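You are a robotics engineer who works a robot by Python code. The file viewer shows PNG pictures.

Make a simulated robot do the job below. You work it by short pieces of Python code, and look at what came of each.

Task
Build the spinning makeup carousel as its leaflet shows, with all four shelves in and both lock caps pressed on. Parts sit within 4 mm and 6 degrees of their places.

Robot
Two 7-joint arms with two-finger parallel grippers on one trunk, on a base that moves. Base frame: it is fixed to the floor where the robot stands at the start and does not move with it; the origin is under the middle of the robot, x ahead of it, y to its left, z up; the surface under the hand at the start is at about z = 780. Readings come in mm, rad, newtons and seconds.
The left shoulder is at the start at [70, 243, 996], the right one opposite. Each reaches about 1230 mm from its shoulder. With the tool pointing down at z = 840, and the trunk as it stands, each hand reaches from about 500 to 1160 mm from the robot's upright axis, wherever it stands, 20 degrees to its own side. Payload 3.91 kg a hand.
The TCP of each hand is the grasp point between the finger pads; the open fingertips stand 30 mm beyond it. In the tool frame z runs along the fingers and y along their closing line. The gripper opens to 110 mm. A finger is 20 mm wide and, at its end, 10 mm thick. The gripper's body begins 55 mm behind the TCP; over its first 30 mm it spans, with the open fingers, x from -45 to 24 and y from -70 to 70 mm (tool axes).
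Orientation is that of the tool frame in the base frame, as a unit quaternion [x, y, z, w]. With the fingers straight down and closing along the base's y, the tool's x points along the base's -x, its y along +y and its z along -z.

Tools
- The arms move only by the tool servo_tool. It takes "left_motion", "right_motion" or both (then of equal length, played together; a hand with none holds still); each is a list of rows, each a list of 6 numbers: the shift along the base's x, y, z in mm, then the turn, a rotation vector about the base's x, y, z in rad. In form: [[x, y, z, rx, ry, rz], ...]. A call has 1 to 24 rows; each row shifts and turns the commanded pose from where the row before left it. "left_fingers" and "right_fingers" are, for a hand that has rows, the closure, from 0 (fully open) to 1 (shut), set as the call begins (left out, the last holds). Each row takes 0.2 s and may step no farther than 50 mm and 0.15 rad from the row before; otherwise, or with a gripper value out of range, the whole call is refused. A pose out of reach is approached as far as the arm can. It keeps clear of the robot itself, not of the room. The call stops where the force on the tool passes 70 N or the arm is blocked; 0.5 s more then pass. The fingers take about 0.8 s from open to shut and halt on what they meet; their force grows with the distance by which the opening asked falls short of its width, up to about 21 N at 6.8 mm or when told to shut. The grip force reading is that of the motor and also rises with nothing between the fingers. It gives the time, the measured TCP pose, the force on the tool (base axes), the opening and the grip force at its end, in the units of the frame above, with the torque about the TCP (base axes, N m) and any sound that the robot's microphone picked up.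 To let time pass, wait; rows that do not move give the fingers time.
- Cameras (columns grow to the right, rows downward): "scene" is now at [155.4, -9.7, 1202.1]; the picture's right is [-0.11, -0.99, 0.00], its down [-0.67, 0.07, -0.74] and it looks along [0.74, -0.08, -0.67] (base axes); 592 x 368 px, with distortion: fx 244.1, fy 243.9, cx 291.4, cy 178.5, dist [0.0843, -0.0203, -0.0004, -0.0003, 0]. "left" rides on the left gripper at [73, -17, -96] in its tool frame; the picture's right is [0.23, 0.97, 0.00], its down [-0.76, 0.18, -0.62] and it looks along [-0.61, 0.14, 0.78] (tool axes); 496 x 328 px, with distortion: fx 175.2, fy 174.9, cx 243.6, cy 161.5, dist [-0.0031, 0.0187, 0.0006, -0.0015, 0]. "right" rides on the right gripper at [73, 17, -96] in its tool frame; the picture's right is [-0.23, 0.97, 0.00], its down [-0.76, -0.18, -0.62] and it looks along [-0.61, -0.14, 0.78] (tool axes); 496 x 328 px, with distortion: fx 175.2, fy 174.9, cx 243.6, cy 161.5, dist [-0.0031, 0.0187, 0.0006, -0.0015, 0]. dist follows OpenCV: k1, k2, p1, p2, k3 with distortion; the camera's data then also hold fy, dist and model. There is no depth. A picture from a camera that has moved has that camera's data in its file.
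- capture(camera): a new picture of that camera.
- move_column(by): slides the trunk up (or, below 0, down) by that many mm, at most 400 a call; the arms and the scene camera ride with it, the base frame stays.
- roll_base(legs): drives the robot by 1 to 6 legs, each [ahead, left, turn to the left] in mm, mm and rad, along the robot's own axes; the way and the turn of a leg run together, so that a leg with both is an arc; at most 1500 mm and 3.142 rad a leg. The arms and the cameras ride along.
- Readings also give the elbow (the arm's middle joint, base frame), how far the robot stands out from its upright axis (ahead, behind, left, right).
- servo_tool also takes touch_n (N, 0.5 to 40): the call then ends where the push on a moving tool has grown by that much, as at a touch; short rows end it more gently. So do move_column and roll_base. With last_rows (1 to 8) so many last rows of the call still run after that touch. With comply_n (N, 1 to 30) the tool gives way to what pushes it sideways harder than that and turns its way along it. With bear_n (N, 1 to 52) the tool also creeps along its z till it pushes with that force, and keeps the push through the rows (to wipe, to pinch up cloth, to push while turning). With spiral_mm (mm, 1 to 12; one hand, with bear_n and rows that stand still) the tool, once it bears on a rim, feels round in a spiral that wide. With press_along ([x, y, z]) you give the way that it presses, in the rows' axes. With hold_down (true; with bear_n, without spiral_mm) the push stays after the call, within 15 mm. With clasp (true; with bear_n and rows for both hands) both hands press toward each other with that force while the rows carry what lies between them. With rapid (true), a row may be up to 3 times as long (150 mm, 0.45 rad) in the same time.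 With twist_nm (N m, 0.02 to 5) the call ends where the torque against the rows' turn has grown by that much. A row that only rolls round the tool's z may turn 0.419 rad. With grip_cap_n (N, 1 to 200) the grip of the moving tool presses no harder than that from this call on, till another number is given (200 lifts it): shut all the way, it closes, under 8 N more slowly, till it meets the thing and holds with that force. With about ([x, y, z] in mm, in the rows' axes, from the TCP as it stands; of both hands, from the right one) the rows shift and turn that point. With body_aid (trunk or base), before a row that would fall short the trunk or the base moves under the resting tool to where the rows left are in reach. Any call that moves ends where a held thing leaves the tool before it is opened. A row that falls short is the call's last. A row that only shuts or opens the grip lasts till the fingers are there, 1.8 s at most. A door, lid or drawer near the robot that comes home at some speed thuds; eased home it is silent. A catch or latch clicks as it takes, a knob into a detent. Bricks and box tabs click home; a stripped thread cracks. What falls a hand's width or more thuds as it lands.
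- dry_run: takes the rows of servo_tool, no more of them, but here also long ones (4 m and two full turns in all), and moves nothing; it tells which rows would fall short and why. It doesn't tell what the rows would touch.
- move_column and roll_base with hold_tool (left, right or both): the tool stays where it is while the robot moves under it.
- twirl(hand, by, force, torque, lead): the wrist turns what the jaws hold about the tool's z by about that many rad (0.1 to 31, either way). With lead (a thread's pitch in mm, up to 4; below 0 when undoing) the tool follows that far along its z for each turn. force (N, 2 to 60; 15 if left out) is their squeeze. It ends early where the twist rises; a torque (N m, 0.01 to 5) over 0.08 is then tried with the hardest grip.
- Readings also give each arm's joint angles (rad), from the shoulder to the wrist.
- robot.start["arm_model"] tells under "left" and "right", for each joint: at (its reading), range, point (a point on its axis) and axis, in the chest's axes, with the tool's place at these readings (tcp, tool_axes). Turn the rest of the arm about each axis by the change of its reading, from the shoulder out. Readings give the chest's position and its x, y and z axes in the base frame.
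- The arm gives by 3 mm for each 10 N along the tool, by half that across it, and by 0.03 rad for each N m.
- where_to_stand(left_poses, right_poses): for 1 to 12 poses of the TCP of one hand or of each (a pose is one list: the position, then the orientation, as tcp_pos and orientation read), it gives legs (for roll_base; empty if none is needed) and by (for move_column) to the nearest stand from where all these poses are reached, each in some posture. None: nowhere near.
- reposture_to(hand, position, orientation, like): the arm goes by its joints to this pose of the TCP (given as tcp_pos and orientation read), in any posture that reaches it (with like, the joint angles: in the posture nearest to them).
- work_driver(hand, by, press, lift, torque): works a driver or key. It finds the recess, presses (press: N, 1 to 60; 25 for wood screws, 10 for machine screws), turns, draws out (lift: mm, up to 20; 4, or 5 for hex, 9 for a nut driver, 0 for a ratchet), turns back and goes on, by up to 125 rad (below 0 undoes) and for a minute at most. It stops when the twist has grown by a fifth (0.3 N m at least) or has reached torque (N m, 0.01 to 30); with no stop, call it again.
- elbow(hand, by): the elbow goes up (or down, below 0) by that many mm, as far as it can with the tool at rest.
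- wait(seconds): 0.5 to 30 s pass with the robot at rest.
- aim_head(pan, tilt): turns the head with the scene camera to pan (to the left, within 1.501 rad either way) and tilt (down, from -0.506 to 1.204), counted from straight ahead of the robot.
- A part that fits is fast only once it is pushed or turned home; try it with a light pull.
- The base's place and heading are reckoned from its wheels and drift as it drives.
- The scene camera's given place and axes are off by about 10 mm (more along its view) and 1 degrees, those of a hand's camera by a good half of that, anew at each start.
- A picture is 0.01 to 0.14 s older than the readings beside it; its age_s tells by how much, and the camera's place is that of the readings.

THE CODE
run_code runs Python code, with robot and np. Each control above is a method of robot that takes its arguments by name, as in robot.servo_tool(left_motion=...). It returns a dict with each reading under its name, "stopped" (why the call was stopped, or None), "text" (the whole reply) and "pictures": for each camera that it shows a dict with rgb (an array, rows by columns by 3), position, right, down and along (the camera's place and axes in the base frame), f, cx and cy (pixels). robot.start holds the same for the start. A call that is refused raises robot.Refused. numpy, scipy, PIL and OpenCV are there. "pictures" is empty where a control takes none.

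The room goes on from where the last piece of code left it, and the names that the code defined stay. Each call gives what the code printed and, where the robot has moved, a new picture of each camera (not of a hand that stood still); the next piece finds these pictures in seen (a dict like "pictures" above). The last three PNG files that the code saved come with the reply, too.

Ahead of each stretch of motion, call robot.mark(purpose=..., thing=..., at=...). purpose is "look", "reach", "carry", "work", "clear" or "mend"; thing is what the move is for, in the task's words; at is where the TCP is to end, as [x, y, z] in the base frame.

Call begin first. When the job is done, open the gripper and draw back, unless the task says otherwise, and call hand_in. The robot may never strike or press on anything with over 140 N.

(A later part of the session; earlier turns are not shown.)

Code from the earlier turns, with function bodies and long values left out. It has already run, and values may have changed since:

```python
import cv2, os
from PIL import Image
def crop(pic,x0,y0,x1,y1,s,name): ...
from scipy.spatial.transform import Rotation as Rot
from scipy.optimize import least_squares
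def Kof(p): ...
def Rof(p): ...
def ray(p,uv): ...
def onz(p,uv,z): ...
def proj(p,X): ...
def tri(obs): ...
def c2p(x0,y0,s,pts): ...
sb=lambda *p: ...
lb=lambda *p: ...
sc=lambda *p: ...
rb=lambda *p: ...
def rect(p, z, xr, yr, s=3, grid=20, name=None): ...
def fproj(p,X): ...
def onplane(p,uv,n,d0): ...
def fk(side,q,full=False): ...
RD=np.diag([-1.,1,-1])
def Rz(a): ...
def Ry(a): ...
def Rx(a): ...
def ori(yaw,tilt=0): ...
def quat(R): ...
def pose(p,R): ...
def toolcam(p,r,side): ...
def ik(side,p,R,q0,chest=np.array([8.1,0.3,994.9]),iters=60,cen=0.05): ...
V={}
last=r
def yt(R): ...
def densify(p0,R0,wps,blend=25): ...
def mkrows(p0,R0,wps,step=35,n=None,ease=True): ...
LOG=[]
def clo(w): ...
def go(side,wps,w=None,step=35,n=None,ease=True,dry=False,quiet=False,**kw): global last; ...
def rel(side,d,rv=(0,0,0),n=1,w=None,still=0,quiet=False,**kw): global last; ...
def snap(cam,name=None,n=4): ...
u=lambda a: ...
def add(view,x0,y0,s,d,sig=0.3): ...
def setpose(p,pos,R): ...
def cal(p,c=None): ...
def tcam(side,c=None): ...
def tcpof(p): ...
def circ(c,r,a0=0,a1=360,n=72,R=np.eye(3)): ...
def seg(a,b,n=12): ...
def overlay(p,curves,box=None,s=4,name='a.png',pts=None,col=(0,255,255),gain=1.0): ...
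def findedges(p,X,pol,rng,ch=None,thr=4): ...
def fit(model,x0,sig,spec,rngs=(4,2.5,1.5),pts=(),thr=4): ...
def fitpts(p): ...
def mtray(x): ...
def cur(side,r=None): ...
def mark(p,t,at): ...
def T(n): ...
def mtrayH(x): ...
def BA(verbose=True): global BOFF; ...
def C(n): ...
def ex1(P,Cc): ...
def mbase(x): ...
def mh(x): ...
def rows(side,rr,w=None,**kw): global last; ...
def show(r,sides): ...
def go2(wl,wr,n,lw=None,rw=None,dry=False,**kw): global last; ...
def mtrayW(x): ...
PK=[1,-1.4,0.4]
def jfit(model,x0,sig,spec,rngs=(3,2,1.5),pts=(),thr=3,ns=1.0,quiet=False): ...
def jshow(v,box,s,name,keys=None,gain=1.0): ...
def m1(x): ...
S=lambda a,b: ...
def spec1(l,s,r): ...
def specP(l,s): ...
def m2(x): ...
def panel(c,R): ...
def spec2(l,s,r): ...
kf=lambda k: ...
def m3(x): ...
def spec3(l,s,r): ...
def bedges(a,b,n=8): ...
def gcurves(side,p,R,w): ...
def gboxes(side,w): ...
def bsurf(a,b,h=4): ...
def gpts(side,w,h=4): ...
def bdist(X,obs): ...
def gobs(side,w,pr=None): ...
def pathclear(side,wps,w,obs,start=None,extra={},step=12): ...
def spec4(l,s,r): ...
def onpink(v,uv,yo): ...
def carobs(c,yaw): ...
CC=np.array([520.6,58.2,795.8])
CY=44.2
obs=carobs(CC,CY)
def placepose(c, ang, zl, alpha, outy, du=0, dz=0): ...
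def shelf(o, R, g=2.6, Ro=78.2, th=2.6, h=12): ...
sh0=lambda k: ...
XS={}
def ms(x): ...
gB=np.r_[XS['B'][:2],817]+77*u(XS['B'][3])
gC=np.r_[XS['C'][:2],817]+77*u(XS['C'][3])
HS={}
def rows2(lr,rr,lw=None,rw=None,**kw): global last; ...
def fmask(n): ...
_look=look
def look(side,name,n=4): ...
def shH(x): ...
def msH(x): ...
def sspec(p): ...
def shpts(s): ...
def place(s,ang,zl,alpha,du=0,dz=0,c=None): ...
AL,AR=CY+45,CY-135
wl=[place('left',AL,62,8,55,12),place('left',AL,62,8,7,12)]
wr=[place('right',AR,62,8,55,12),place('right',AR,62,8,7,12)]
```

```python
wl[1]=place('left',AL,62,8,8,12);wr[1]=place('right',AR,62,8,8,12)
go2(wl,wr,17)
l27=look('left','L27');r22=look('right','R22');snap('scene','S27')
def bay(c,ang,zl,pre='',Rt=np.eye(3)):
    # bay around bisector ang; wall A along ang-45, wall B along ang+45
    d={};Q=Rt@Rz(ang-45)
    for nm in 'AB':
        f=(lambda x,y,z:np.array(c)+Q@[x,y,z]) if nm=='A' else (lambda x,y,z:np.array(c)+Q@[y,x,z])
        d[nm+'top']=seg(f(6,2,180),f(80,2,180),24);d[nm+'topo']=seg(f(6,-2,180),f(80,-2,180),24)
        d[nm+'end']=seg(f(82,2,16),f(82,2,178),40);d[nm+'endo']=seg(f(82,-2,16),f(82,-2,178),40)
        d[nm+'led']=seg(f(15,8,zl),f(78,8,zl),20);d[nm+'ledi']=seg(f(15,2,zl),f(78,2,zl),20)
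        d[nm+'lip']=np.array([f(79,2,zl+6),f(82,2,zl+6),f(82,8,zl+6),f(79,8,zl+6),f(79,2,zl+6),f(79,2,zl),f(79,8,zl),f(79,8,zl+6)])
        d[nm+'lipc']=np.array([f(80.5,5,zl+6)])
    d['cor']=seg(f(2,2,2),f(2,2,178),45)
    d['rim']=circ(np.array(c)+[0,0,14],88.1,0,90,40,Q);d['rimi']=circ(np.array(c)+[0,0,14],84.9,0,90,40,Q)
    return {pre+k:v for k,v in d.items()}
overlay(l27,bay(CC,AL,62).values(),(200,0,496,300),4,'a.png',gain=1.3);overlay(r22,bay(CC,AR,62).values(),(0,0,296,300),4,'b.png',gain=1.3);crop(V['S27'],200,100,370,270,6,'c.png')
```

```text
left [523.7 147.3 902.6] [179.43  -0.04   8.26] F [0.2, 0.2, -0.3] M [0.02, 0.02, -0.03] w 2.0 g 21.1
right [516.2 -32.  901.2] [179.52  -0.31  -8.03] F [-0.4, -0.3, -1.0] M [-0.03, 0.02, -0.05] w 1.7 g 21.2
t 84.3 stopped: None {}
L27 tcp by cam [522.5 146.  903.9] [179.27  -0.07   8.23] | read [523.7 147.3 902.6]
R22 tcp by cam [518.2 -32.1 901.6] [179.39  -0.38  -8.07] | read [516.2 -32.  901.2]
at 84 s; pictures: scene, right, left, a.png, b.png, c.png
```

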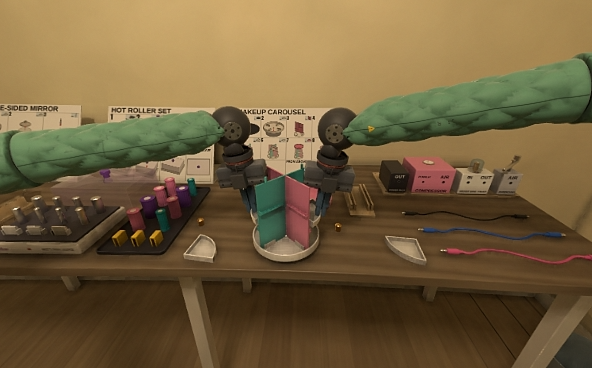

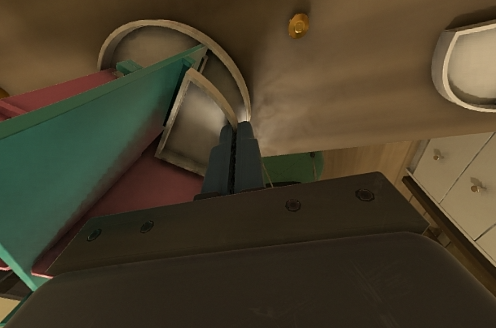

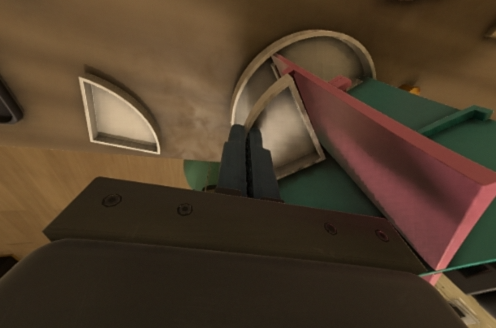

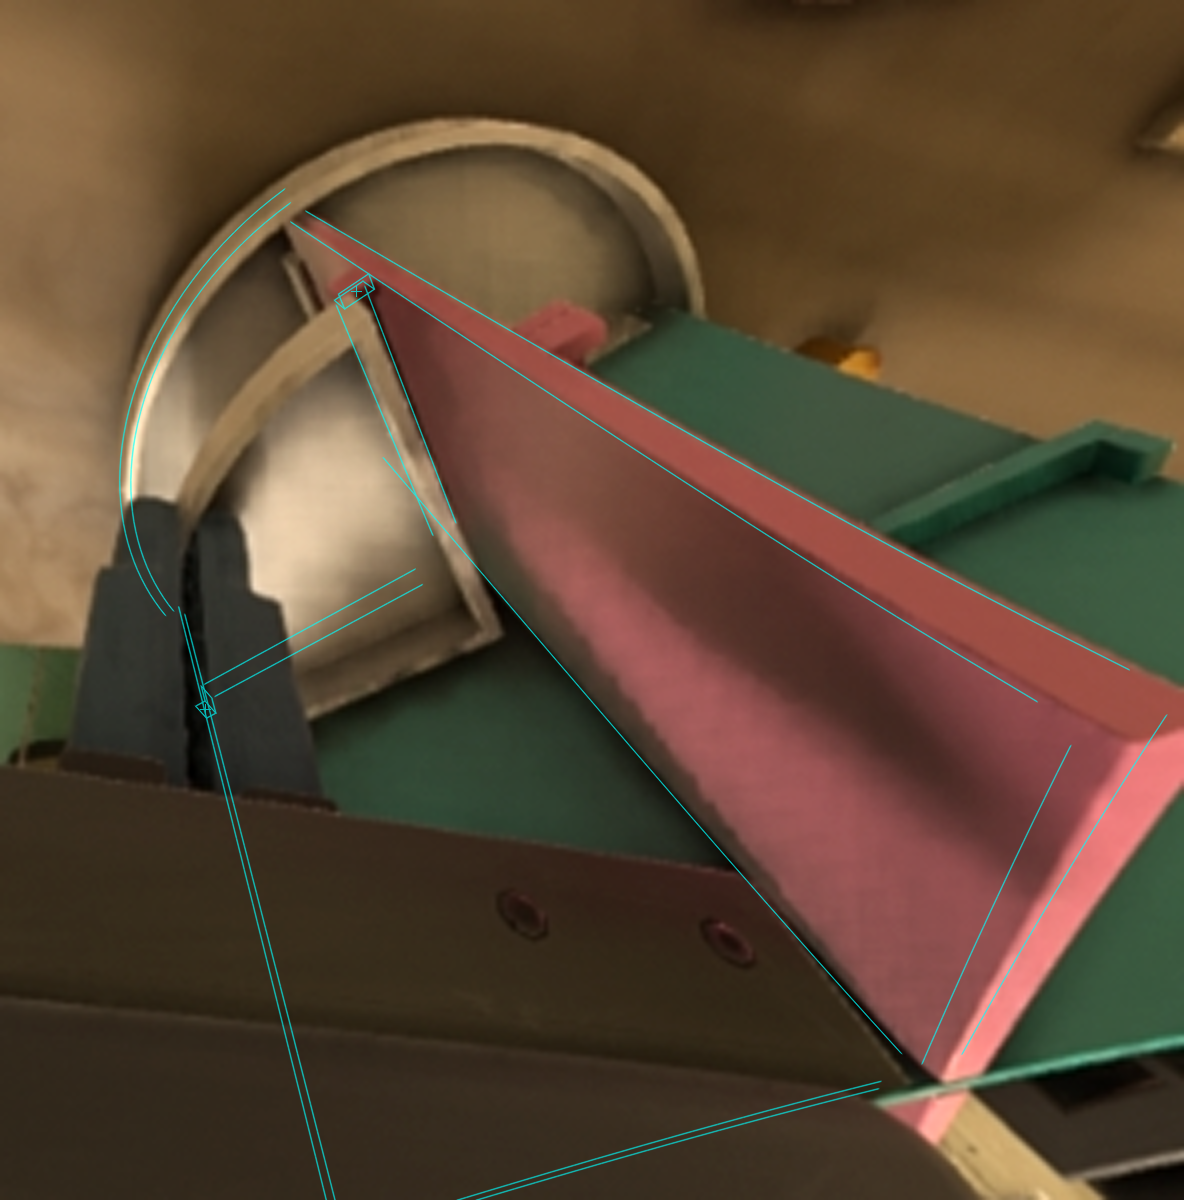

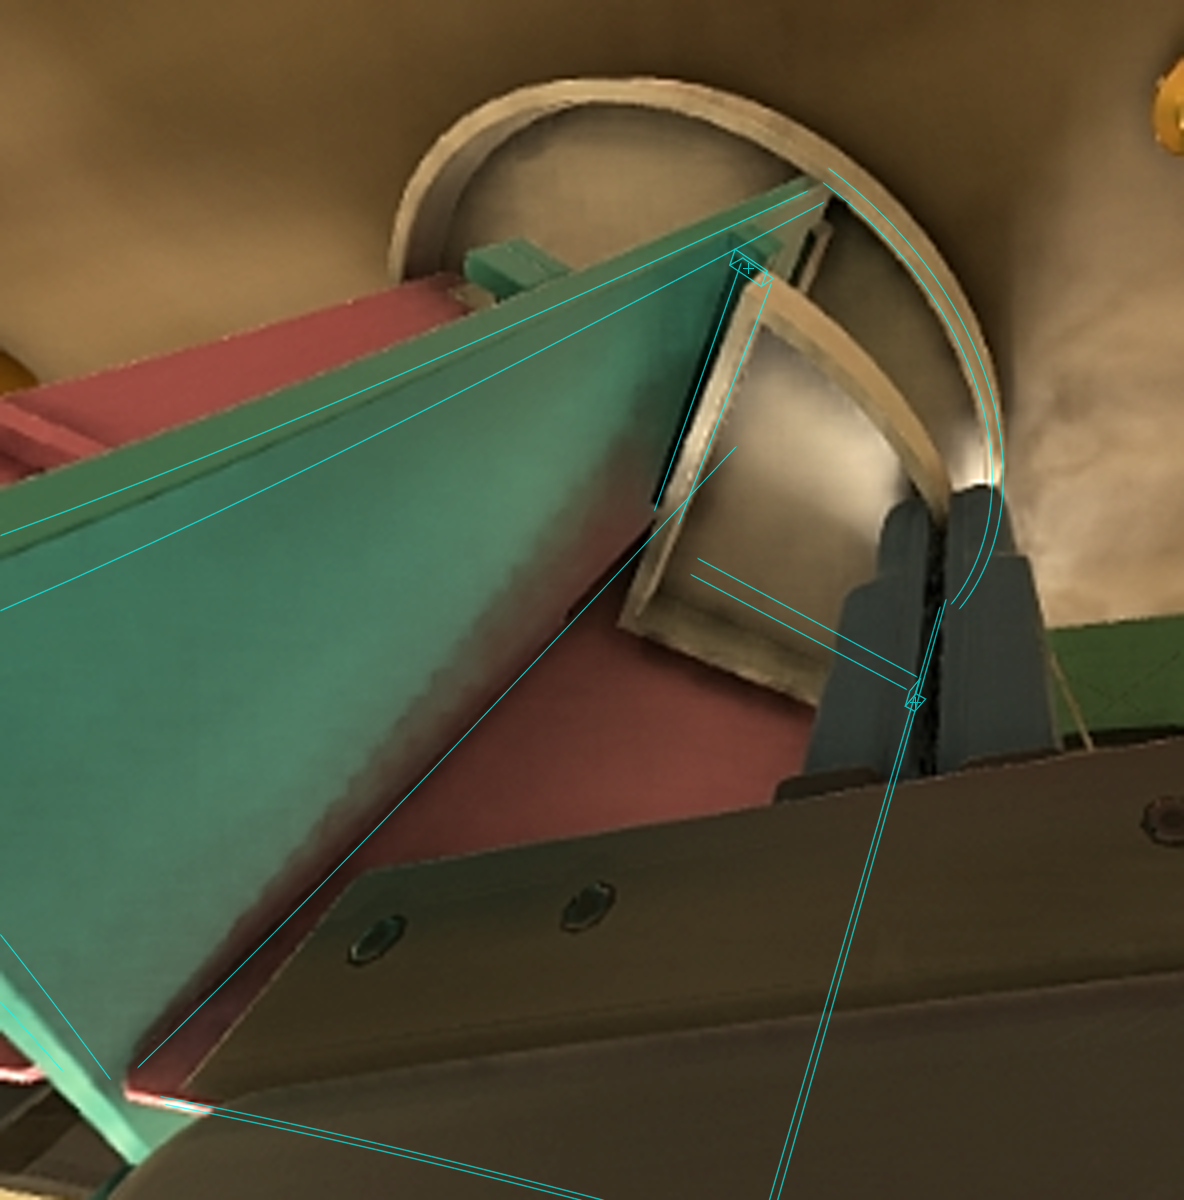

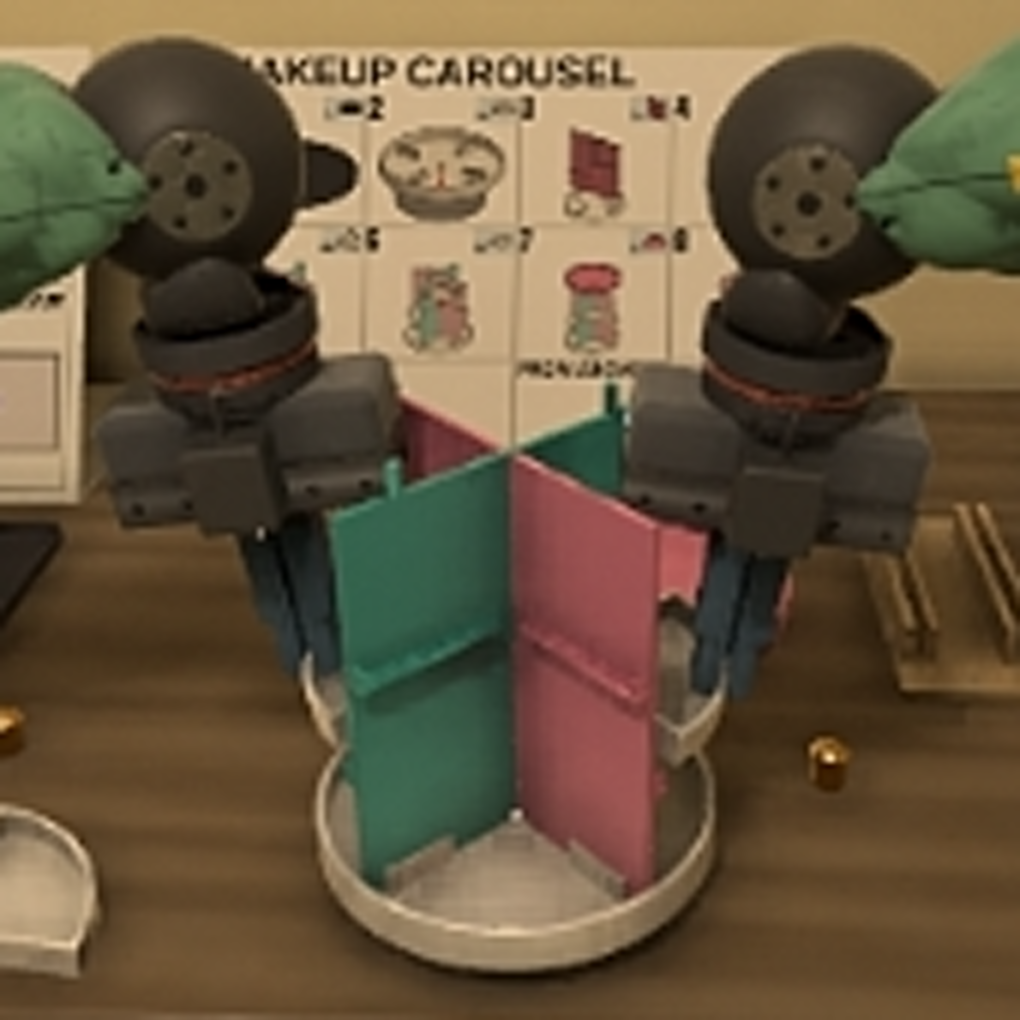

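```python
def mbay(ang,zl):
    def m(x):
        Rt=Ry(x[4])@Rx(x[5]);c=np.array(x[:3])+[0,0,zl]-Rt@[0,0,zl];d=bay(c,ang+x[3],zl,'',Rt);Q=Rt@Rz(ang+x[3]-45)
        d['ctop']=np.array([c+Q@[2,2,180]]);d['Acor']=np.array([c+Q@[82,2,180]]);d['Bcor']=np.array([c+Q@[2,82,180]])
        d['rimA']=circ(c+Rt@[0,0,14],88.1,-85,-45,20,Q);d['rimB']=circ(c+Rt@[0,0,14],88.1,135,175,20,Q)
        d['rimiA']=circ(c+Rt@[0,0,14],84.9,-35,40,30,Q);d['rimiB']=circ(c+Rt@[0,0,14],84.9,50,125,30,Q)
        return d
    return m
def fitbay(v,ang,zl,near,pts=(),x0=None,rngs=(12,6,3,2),extra=(),box=None,name=None):
    p=cal(V[v]);m=mbay(ang,zl);x0=np.r_[CC,0,0,0] if x0 is None else x0;sg=[3,3,1.5,1.5,.3,.3]
    pp=[(p,k,uv,0.5) for k,uv in pts]
    base=[(p,'rim'+near,-1),(p,'rimi'+near,1)]
    x=fit(m,x0,sg,base,rngs=(4,2),pts=pp)
    sp=base+[(p,near+'endo',0,PK),(p,near+'top',0),(p,'cor',0,PK,S(28,45))]+[(p,)+e for e in extra]
    x=fit(m,x,sg,sp,rngs=rngs,pts=pp)
    if name: overlay(p,m(x).values(),box,4,name,fitpts(p),gain=1.3)
    return x
def where(s,v,xb,ang,zl):
    p,R=tcpof(V[v]);R=R@RD;oh,Rh=shH(HS[s]);Rs=R@Rh;o=p+R@oh+Rs@[57,0,0]
    Rb=Rz(ang+xb[3]);e=(o-xb[:3])@Rb-[57,0,zl];a=Rot.from_matrix(Rb.T@Rs).as_euler('ZYX',degrees=True)
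    print(s,'shelf du,dv,dz',e.round(2),'yaw,pitch,roll',a.round(2));return e,a,Rb
xl=fitbay('L27',AL,62,'A',[('Acor',c2p(200,0,4,(1124,740))),('ctop',c2p(200,0,4,(940,1077)))],rngs=(5,3,2),box=(200,0,496,300),name='a.png')
xr=fitbay('R22',AR,62,'B',[('ctop',c2p(0,0,4,(124,1088)))],box=(0,0,296,300),name='b.png')
el=where('left','L27',xl,AL,62);er=where('right','R22',xr,AR,62)
```

```text
fit [519.38  55.83 796.56  -0.1    0.39   0.17] sd [0.08 0.2  0.28 0.19 0.08 0.11]
   [('rimA', 20, -0.06, 0.07), ('rimiA', 30, -0.0, 0.11), ('Acor', 2, 0.01, 0.01), ('ctop', 2, 0.07, 0.29)]
fit [519.32  56.06 796.91  -0.41   0.35   0.04] sd [0.04 0.08 0.08 0.04 0.02 0.04]
   [('rimA', 20, 0.1, 0.1), ('rimiA', 30, -0.0, 0.1), ('Aendo', 36, 0.11, 0.2), ('Atop', 24, -0.02, 0.1), ('cor', 12, 0.03, 0.18), ('Acor', 2, 0.64, 0.64), ('ctop', 2, 0.29, 0.65)]
fit [521.72  59.93 795.98   0.31  -0.08  -0.3 ] sd [0.24 0.16 0.31 1.47 0.25 0.19]
   [('rimB', 20, -0.02, 0.15), ('rimiB', 30, 0.01, 0.13), ('ctop', 2, -2.72, 2.72)]
fit [521.61  59.89 796.79   1.15  -0.21  -0.87] sd [0.05 0.1  0.09 0.07 0.04 0.08]
   [('rimB', 20, 0.02, 0.1), ('rimiB', 30, 0.0, 0.1), ('Bendo', 33, -0.03, 0.09), ('Btop', 7, 1.07, 1.07), ('cor', 11, -0.13, 0.25), ('ctop', 2, -3.03, 4.37)]
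left shelf du,dv,dz [ 8.52 -0.89 12.57] yaw,pitch,roll [0.58 8.26 0.05]
right shelf du,dv,dz [ 9.83 -3.2  10.99] yaw,pitch,roll [-0.7   8.1   0.23]
at 84 s; pictures: a.png, b.png
```

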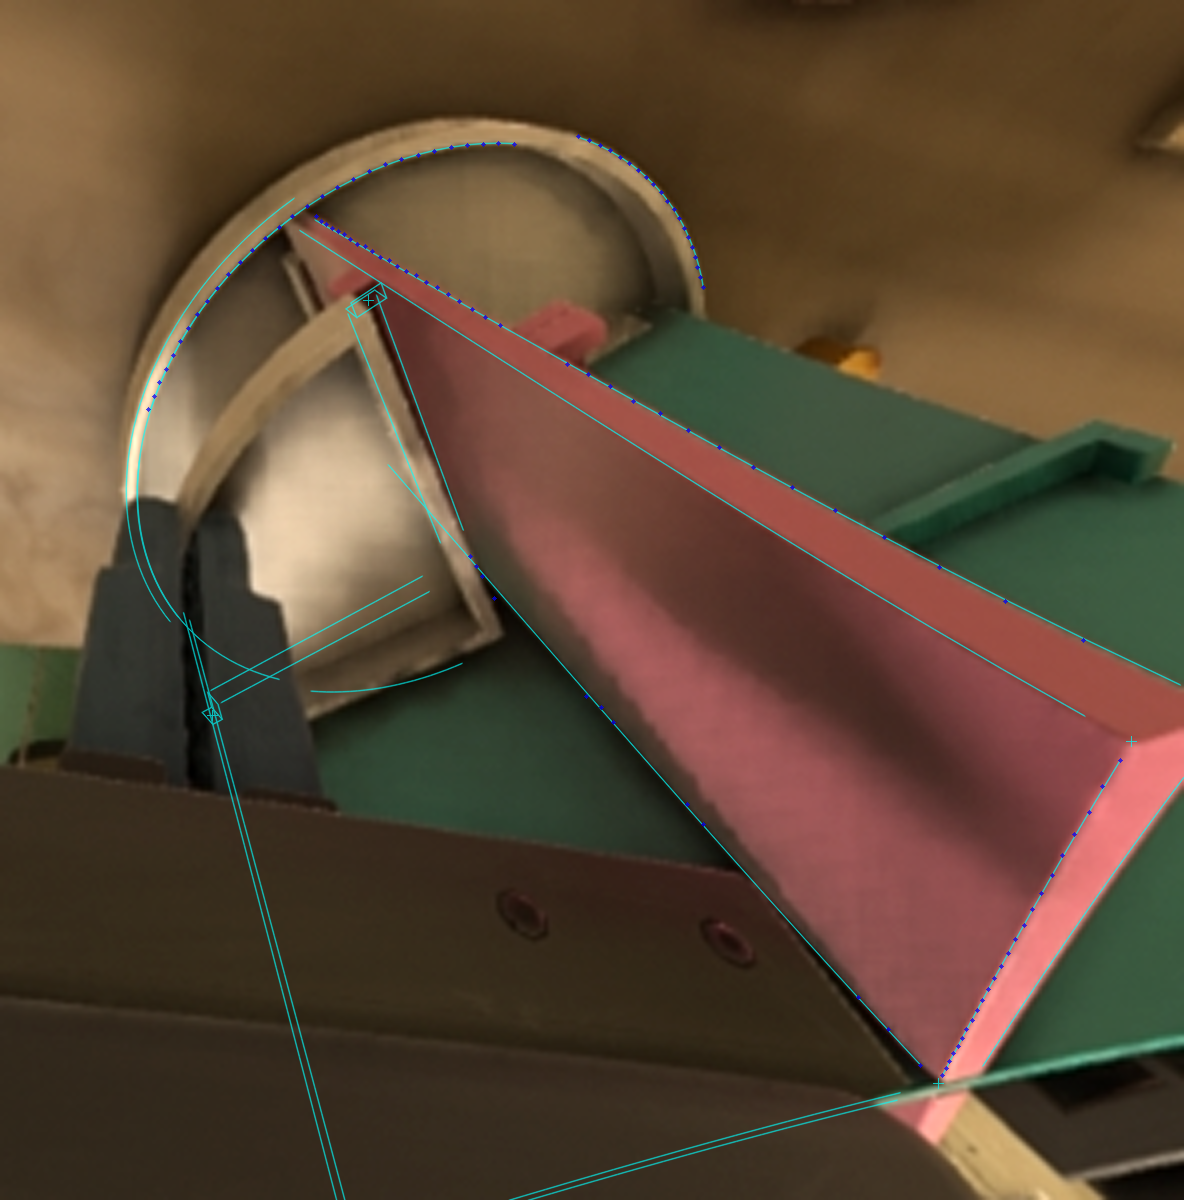

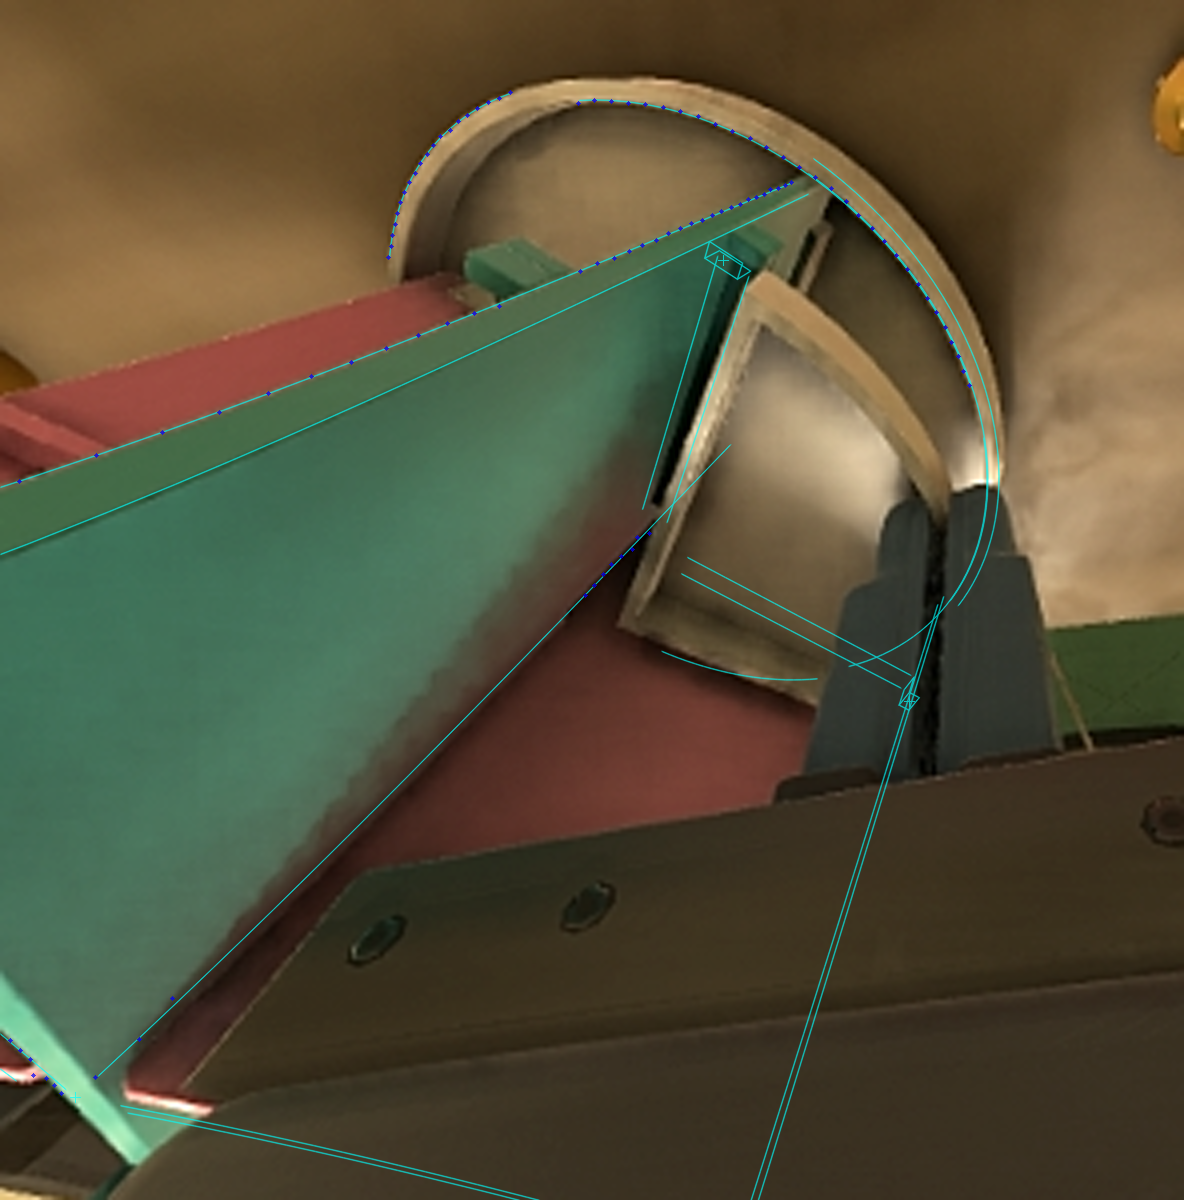

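```python
def initline(p,m,x0,sg,lines,pts=()):
    def res(x):
        M=m(x);o=[]
        for k,uv in lines:
            q=fproj(p,M[k]);i=int(np.clip(np.linalg.norm(q-uv,axis=1).argmin(),0,len(q)-2));t=q[i+1]-q[i];t/=np.linalg.norm(t);o.append((t[0]*(uv-q[i])[1]-t[1]*(uv-q[i])[0])/0.4)
        for k,uv in pts:o+=list((fproj(p,M[k])[0]-uv)/0.6)
        return np.r_[o,(x-x0)/sg]
    r=least_squares(res,x0);print('init',r.x.round(2),r.fun.round(1));return r.x
p=cal(V['R22']);m=mbay(AR,62);q=lambda *a:c2p(0,0,4,a)
xr=initline(p,m,np.r_[CC,0,0,0],np.array([3,3,1.5,1.5,.4,.4]),[('Bendo',q(20,481)),('Bendo',q(447,324)),('Bendo',q(790,184)),('Bend',q(20,548)),('Btop',q(10,980)),('Btop',q(110,1095)),('Btopo',q(10,1040)),('Btopo',q(62,1094)),('rimB',q(391,240)),('rimB',q(460,119)),('rimiB',q(595,101)),('rimiB',q(831,189)),('rimiB',q(970,385)),('cor',q(585,596)),('Atop',q(190,1108))],[('ctop',q(124,1088))])
er=where('right','R22',xr,AR,62)
overlay(p,m(xr).values(),(0,0,296,300),4,'b.png',gain=1.3)
a=overlay(p,m(xr).values(),(165,40,215,90),14,None,gain=1.8);b=overlay(cal(V['L27']),mbay(AL,62)(xl).values(),(265,45,315,95),14,None,gain=1.8)
a2=overlay(p,[],(165,40,215,90),14,None,gain=1.8);b2=overlay(cal(V['L27']),[],(265,45,315,95),14,None,gain=1.8)
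Image.fromarray(np.vstack([np.hstack([a,b]),np.hstack([a2,b2])])).save('a.png')
```

```text
init [521.35  58.68 796.6    1.66  -0.18   0.65] [-0.3 -0.6 -1.5  0.9  0.4  0.2 -1.8 -3.  -1.5  1.3  0.   0.4 -1.4  2.4 -0.3 -6.2  2.7  0.3  0.2  0.5  1.1 -0.5  1.6]
right shelf du,dv,dz [ 8.59 -3.52 11.18] yaw,pitch,roll [-1.21  8.1   0.23]
at 84 s; pictures: b.png, a.png
```

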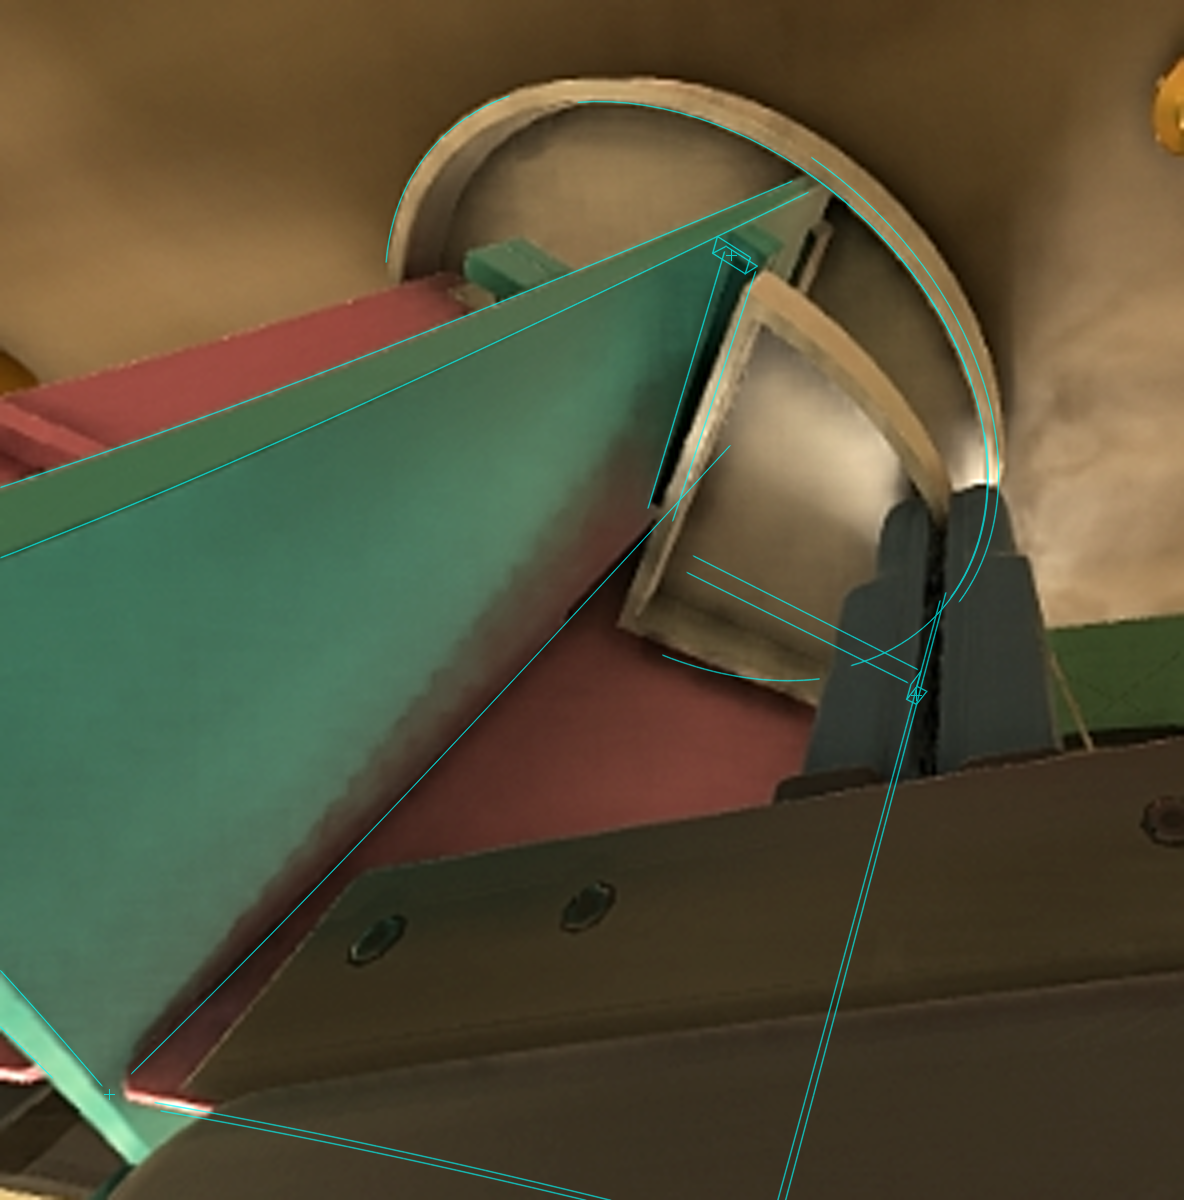

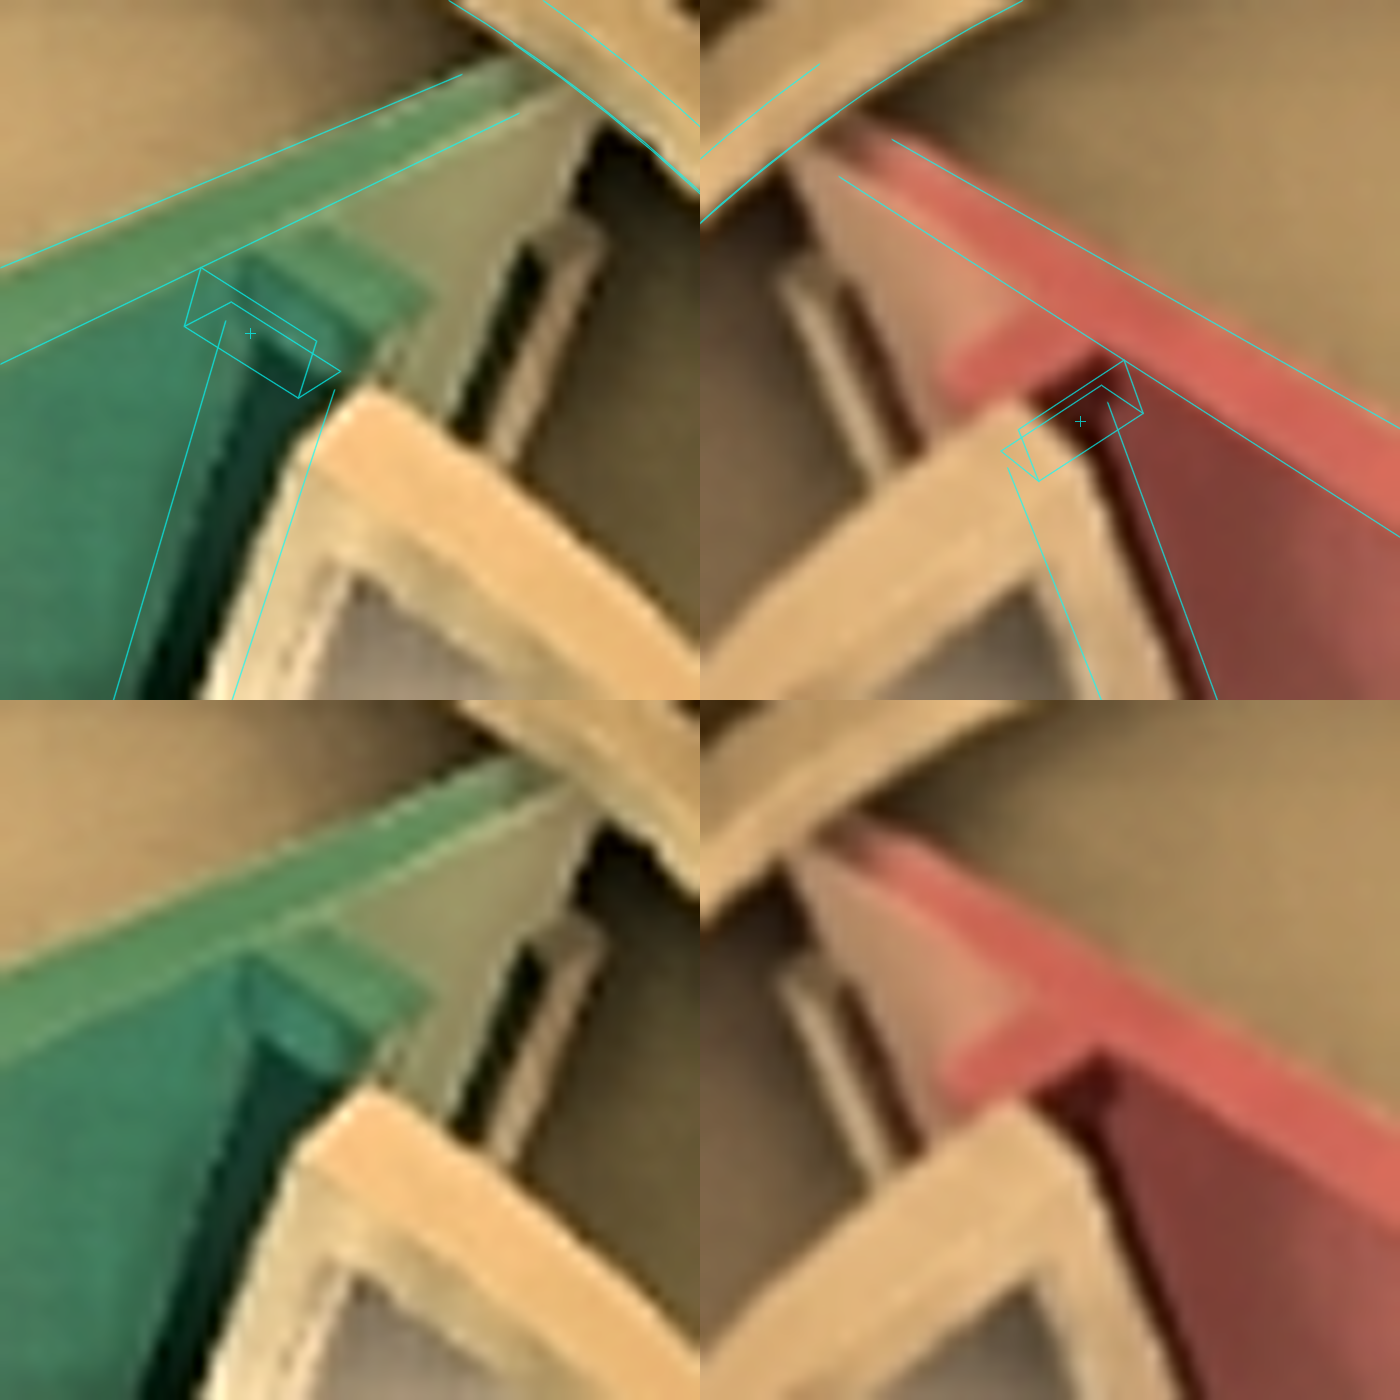

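```python
e,a,Rb=el
d=Rb@[-0.5-e[0],-e[1],8.5-e[2]]
rows('left',[d*0.4,d*0.4,d*0.2,[0,0,0],[0,0,0]])
look('left','L28');snap('scene','S28');look('right','R23')
t=T('L28');HS['left']=fit(msH,HS['left'],[1,.4,.3,5,3,.3],sspec(t),rngs=(3,2,1.5))
xl=fitbay('L28',AL,62,'A',x0=xl,rngs=(6,3,2),box=(200,0,496,300),name='a.png')
el=where('left','L28',xl,AL,62)
overlay(cal(V['L28']),[],(250,40,350,190),8,'b.png',gain=1.6);crop(V['S28'],235,160,335,270,9,'c.png')
```

```text
left [522.2 140.1 897.9] [179.43  -0.04   8.26] F [-0.2, -0.3, -0.2] M [0.02, 0.01, 0.03] w 2.0 g 21.4
t 85.4 stopped: None {'left_mean force': [-0.1, -0.31, -0.68], 'right_mean force': [0.25, -0.36, -0.46]}
L28 tcp by cam [521.9 139.3 899.7] [179.32  -0.1    8.18] | read [522.2 140.1 897.9]
R23 tcp by cam [518.2 -32.2 901.4] [179.4   -0.39  -8.07] | read [516.1 -32.2 901.1]
fit [  1.02  -0.64 -35.57 -89.96  -0.17   0.26] sd [0.14 0.14 0.28 0.17 0.24 0.26]
   [('ao', 20, -0.01, 0.2), ('bo', 12, -0.07, 0.07), ('bi', 4, 0.12, 0.12), ('ci', 11, 0.0, 0.11)]
fit [519.63  57.79 796.88  -0.75   0.24   0.36] sd [0.24 0.23 0.73 1.46 0.27 0.25]
   [('rimA', 20, -0.06, 0.07), ('rimiA', 30, 0.02, 0.12)]
fit [519.47  58.03 797.79  -0.87   0.11   0.59] sd [0.06 0.19 0.22 0.09 0.05 0.14]
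   [('rimA', 20, 0.12, 0.17), ('rimiA', 30, 0.01, 0.1), ('Aendo', 37, 0.06, 0.13), ('Atop', 15, -0.18, 0.69), ('cor', 3, 0.93, 0.93)]
left shelf du,dv,dz [0.07 0.46 7.37] yaw,pitch,roll [1.01 8.01 0.17]
at 85 s; pictures: scene, left, a.png, b.png, c.png
```

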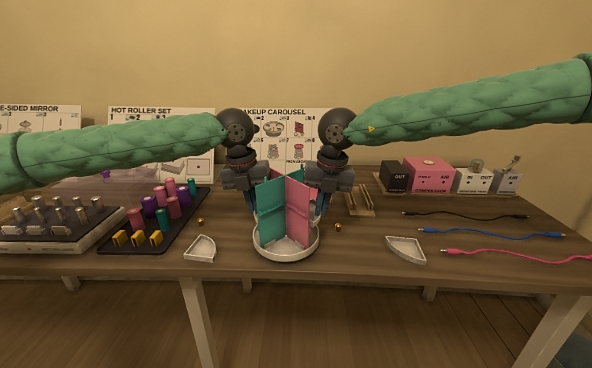

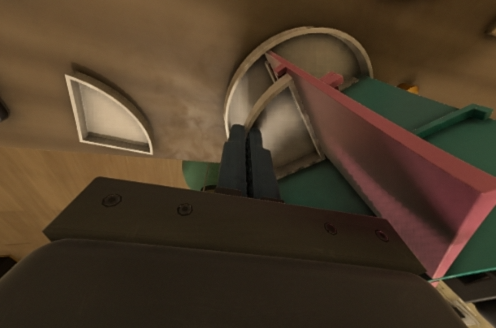

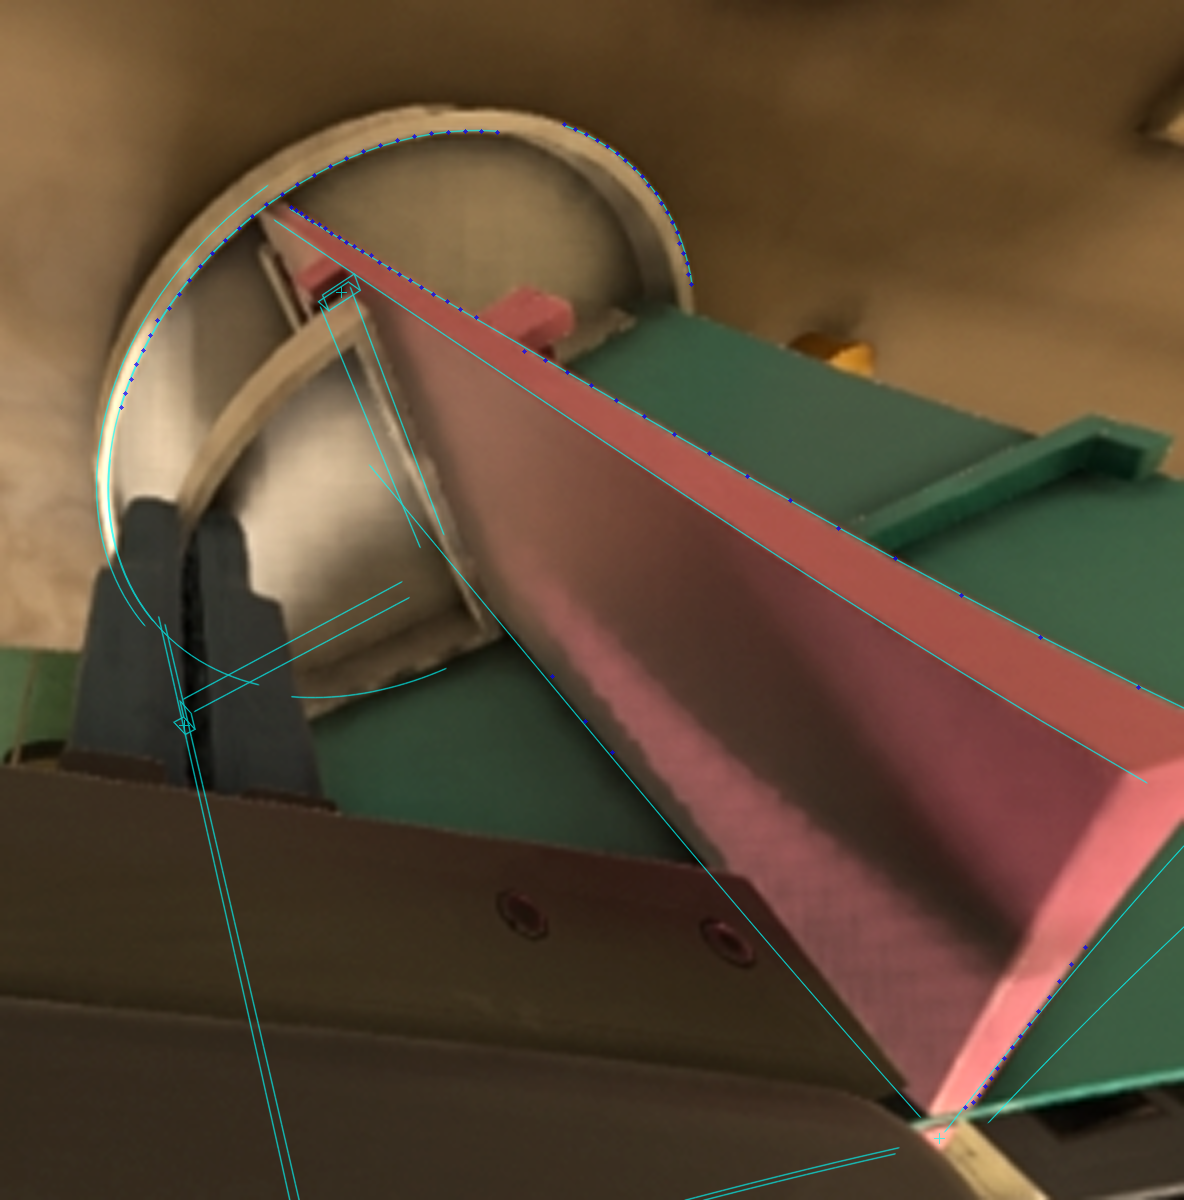

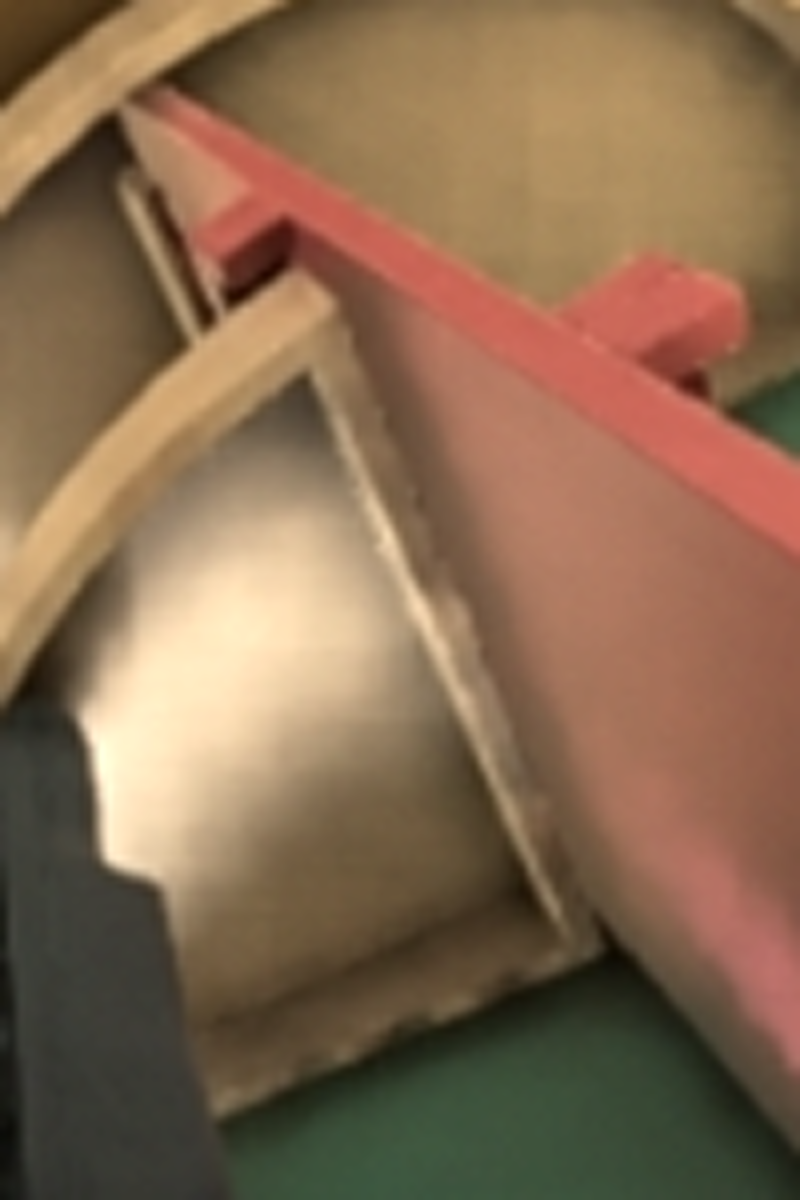

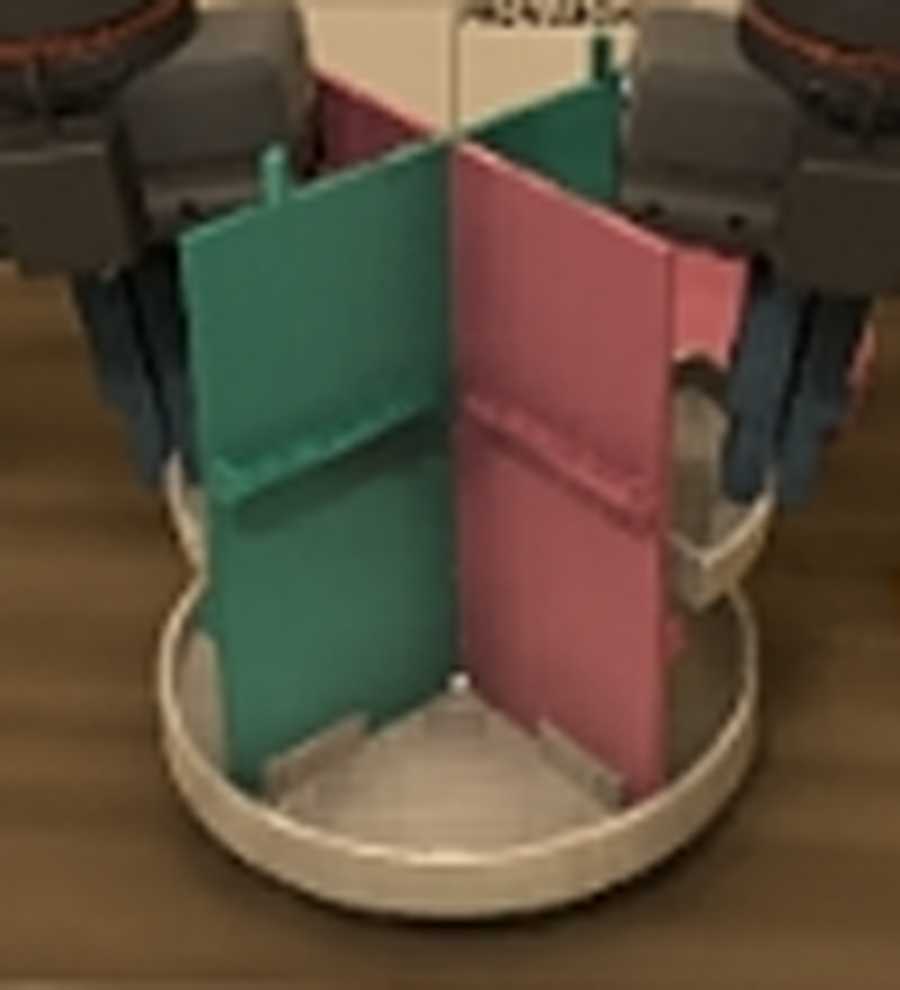

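```python
def shift(a,b,box):
    x0,y0,x1,y1=box;f=lambda n:cv2.cvtColor(V[n]['rgb'][y0:y1,x0:x1],cv2.COLOR_RGB2GRAY).astype(np.float32)
    W=np.eye(2,3,dtype=np.float32)
    try: cc,W=cv2.findTransformECC(f(a),f(b),W,cv2.MOTION_TRANSLATION,(3,50,1e-5),None,1)
    except Exception as e: return None
    return W[:,2].round(2)
print('tray',shift('R22','R23',(95,15,200,55)),'lip',shift('R22','R23',(105,55,150,85)),'top',shift('R22','R23',(0,255,45,290)),'table',shift('R22','R23',(425,20,495,115)))
rows('left',[Rb@[-0.5,0,-1.5]]+[[0,0,-1.3]]*9,touch_n=3)
look('left','L29');snap('scene','S29');look('right','R24')
t=T('L29');fit(msH,HS['left'],[1,.4,.3,5,3,3],sspec(t),rngs=(3,2,1.5))
print('tray',shift('R22','R24',(95,15,200,55)),'lip',shift('R22','R24',(105,55,150,85)),'top',shift('R22','R24',(0,255,45,290)),'table',shift('R22','R24',(425,20,495,115)))
el=where('left','L29',xl,AL,62)
overlay(cal(V['L29']),[],(250,40,350,190),8,'b.png',gain=1.6);crop(V['S29'],235,160,335,270,9,'c.png')
```

```text
tray [-0.18 -0.01] lip [-0.38 -0.04] top [-0.49  0.1 ] table [-0.16  0.09]
left [523.6 139.3 891.2] [179.43  -0.04   8.26] F [0.2, 0.1, -0.3] M [0.01, 0.0, 0.0] w 2.0 g 20.9
t 87.4 stopped: stopped in row 8 (left hand): the force on the tool changed by as much as was asked; the commanded pose now lies on the row's line, as far along as the tool got {}
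L29 tcp by cam [521.1 138.5 892.3] [179.23  -0.11   8.28] | read [523.6 139.3 891.2]
R24 tcp by cam [518.3 -32.3 901.4] [179.4   -0.37  -8.07] | read [516.3 -32.2 900.9]
fit [  1.13  -0.59 -35.62 -89.97   0.01   0.56] sd [0.18 0.16 0.29 0.27 0.31 0.61]
   [('ao', 17, 0.0, 0.4), ('bo', 13, -0.0, 0.11), ('co', 2, -0.83, 0.83), ('bi', 2, 0.61, 0.61), ('ci', 10, 0.06, 0.1)]
tray [-0.24  0.18] lip [-0.5   0.87] top [-0.66  0.88] table [-0.12  0.32]
left shelf du,dv,dz [-0.86  1.29  0.05] yaw,pitch,roll [0.93 8.11 0.16]
at 87 s; pictures: scene, left, b.png, c.png
```

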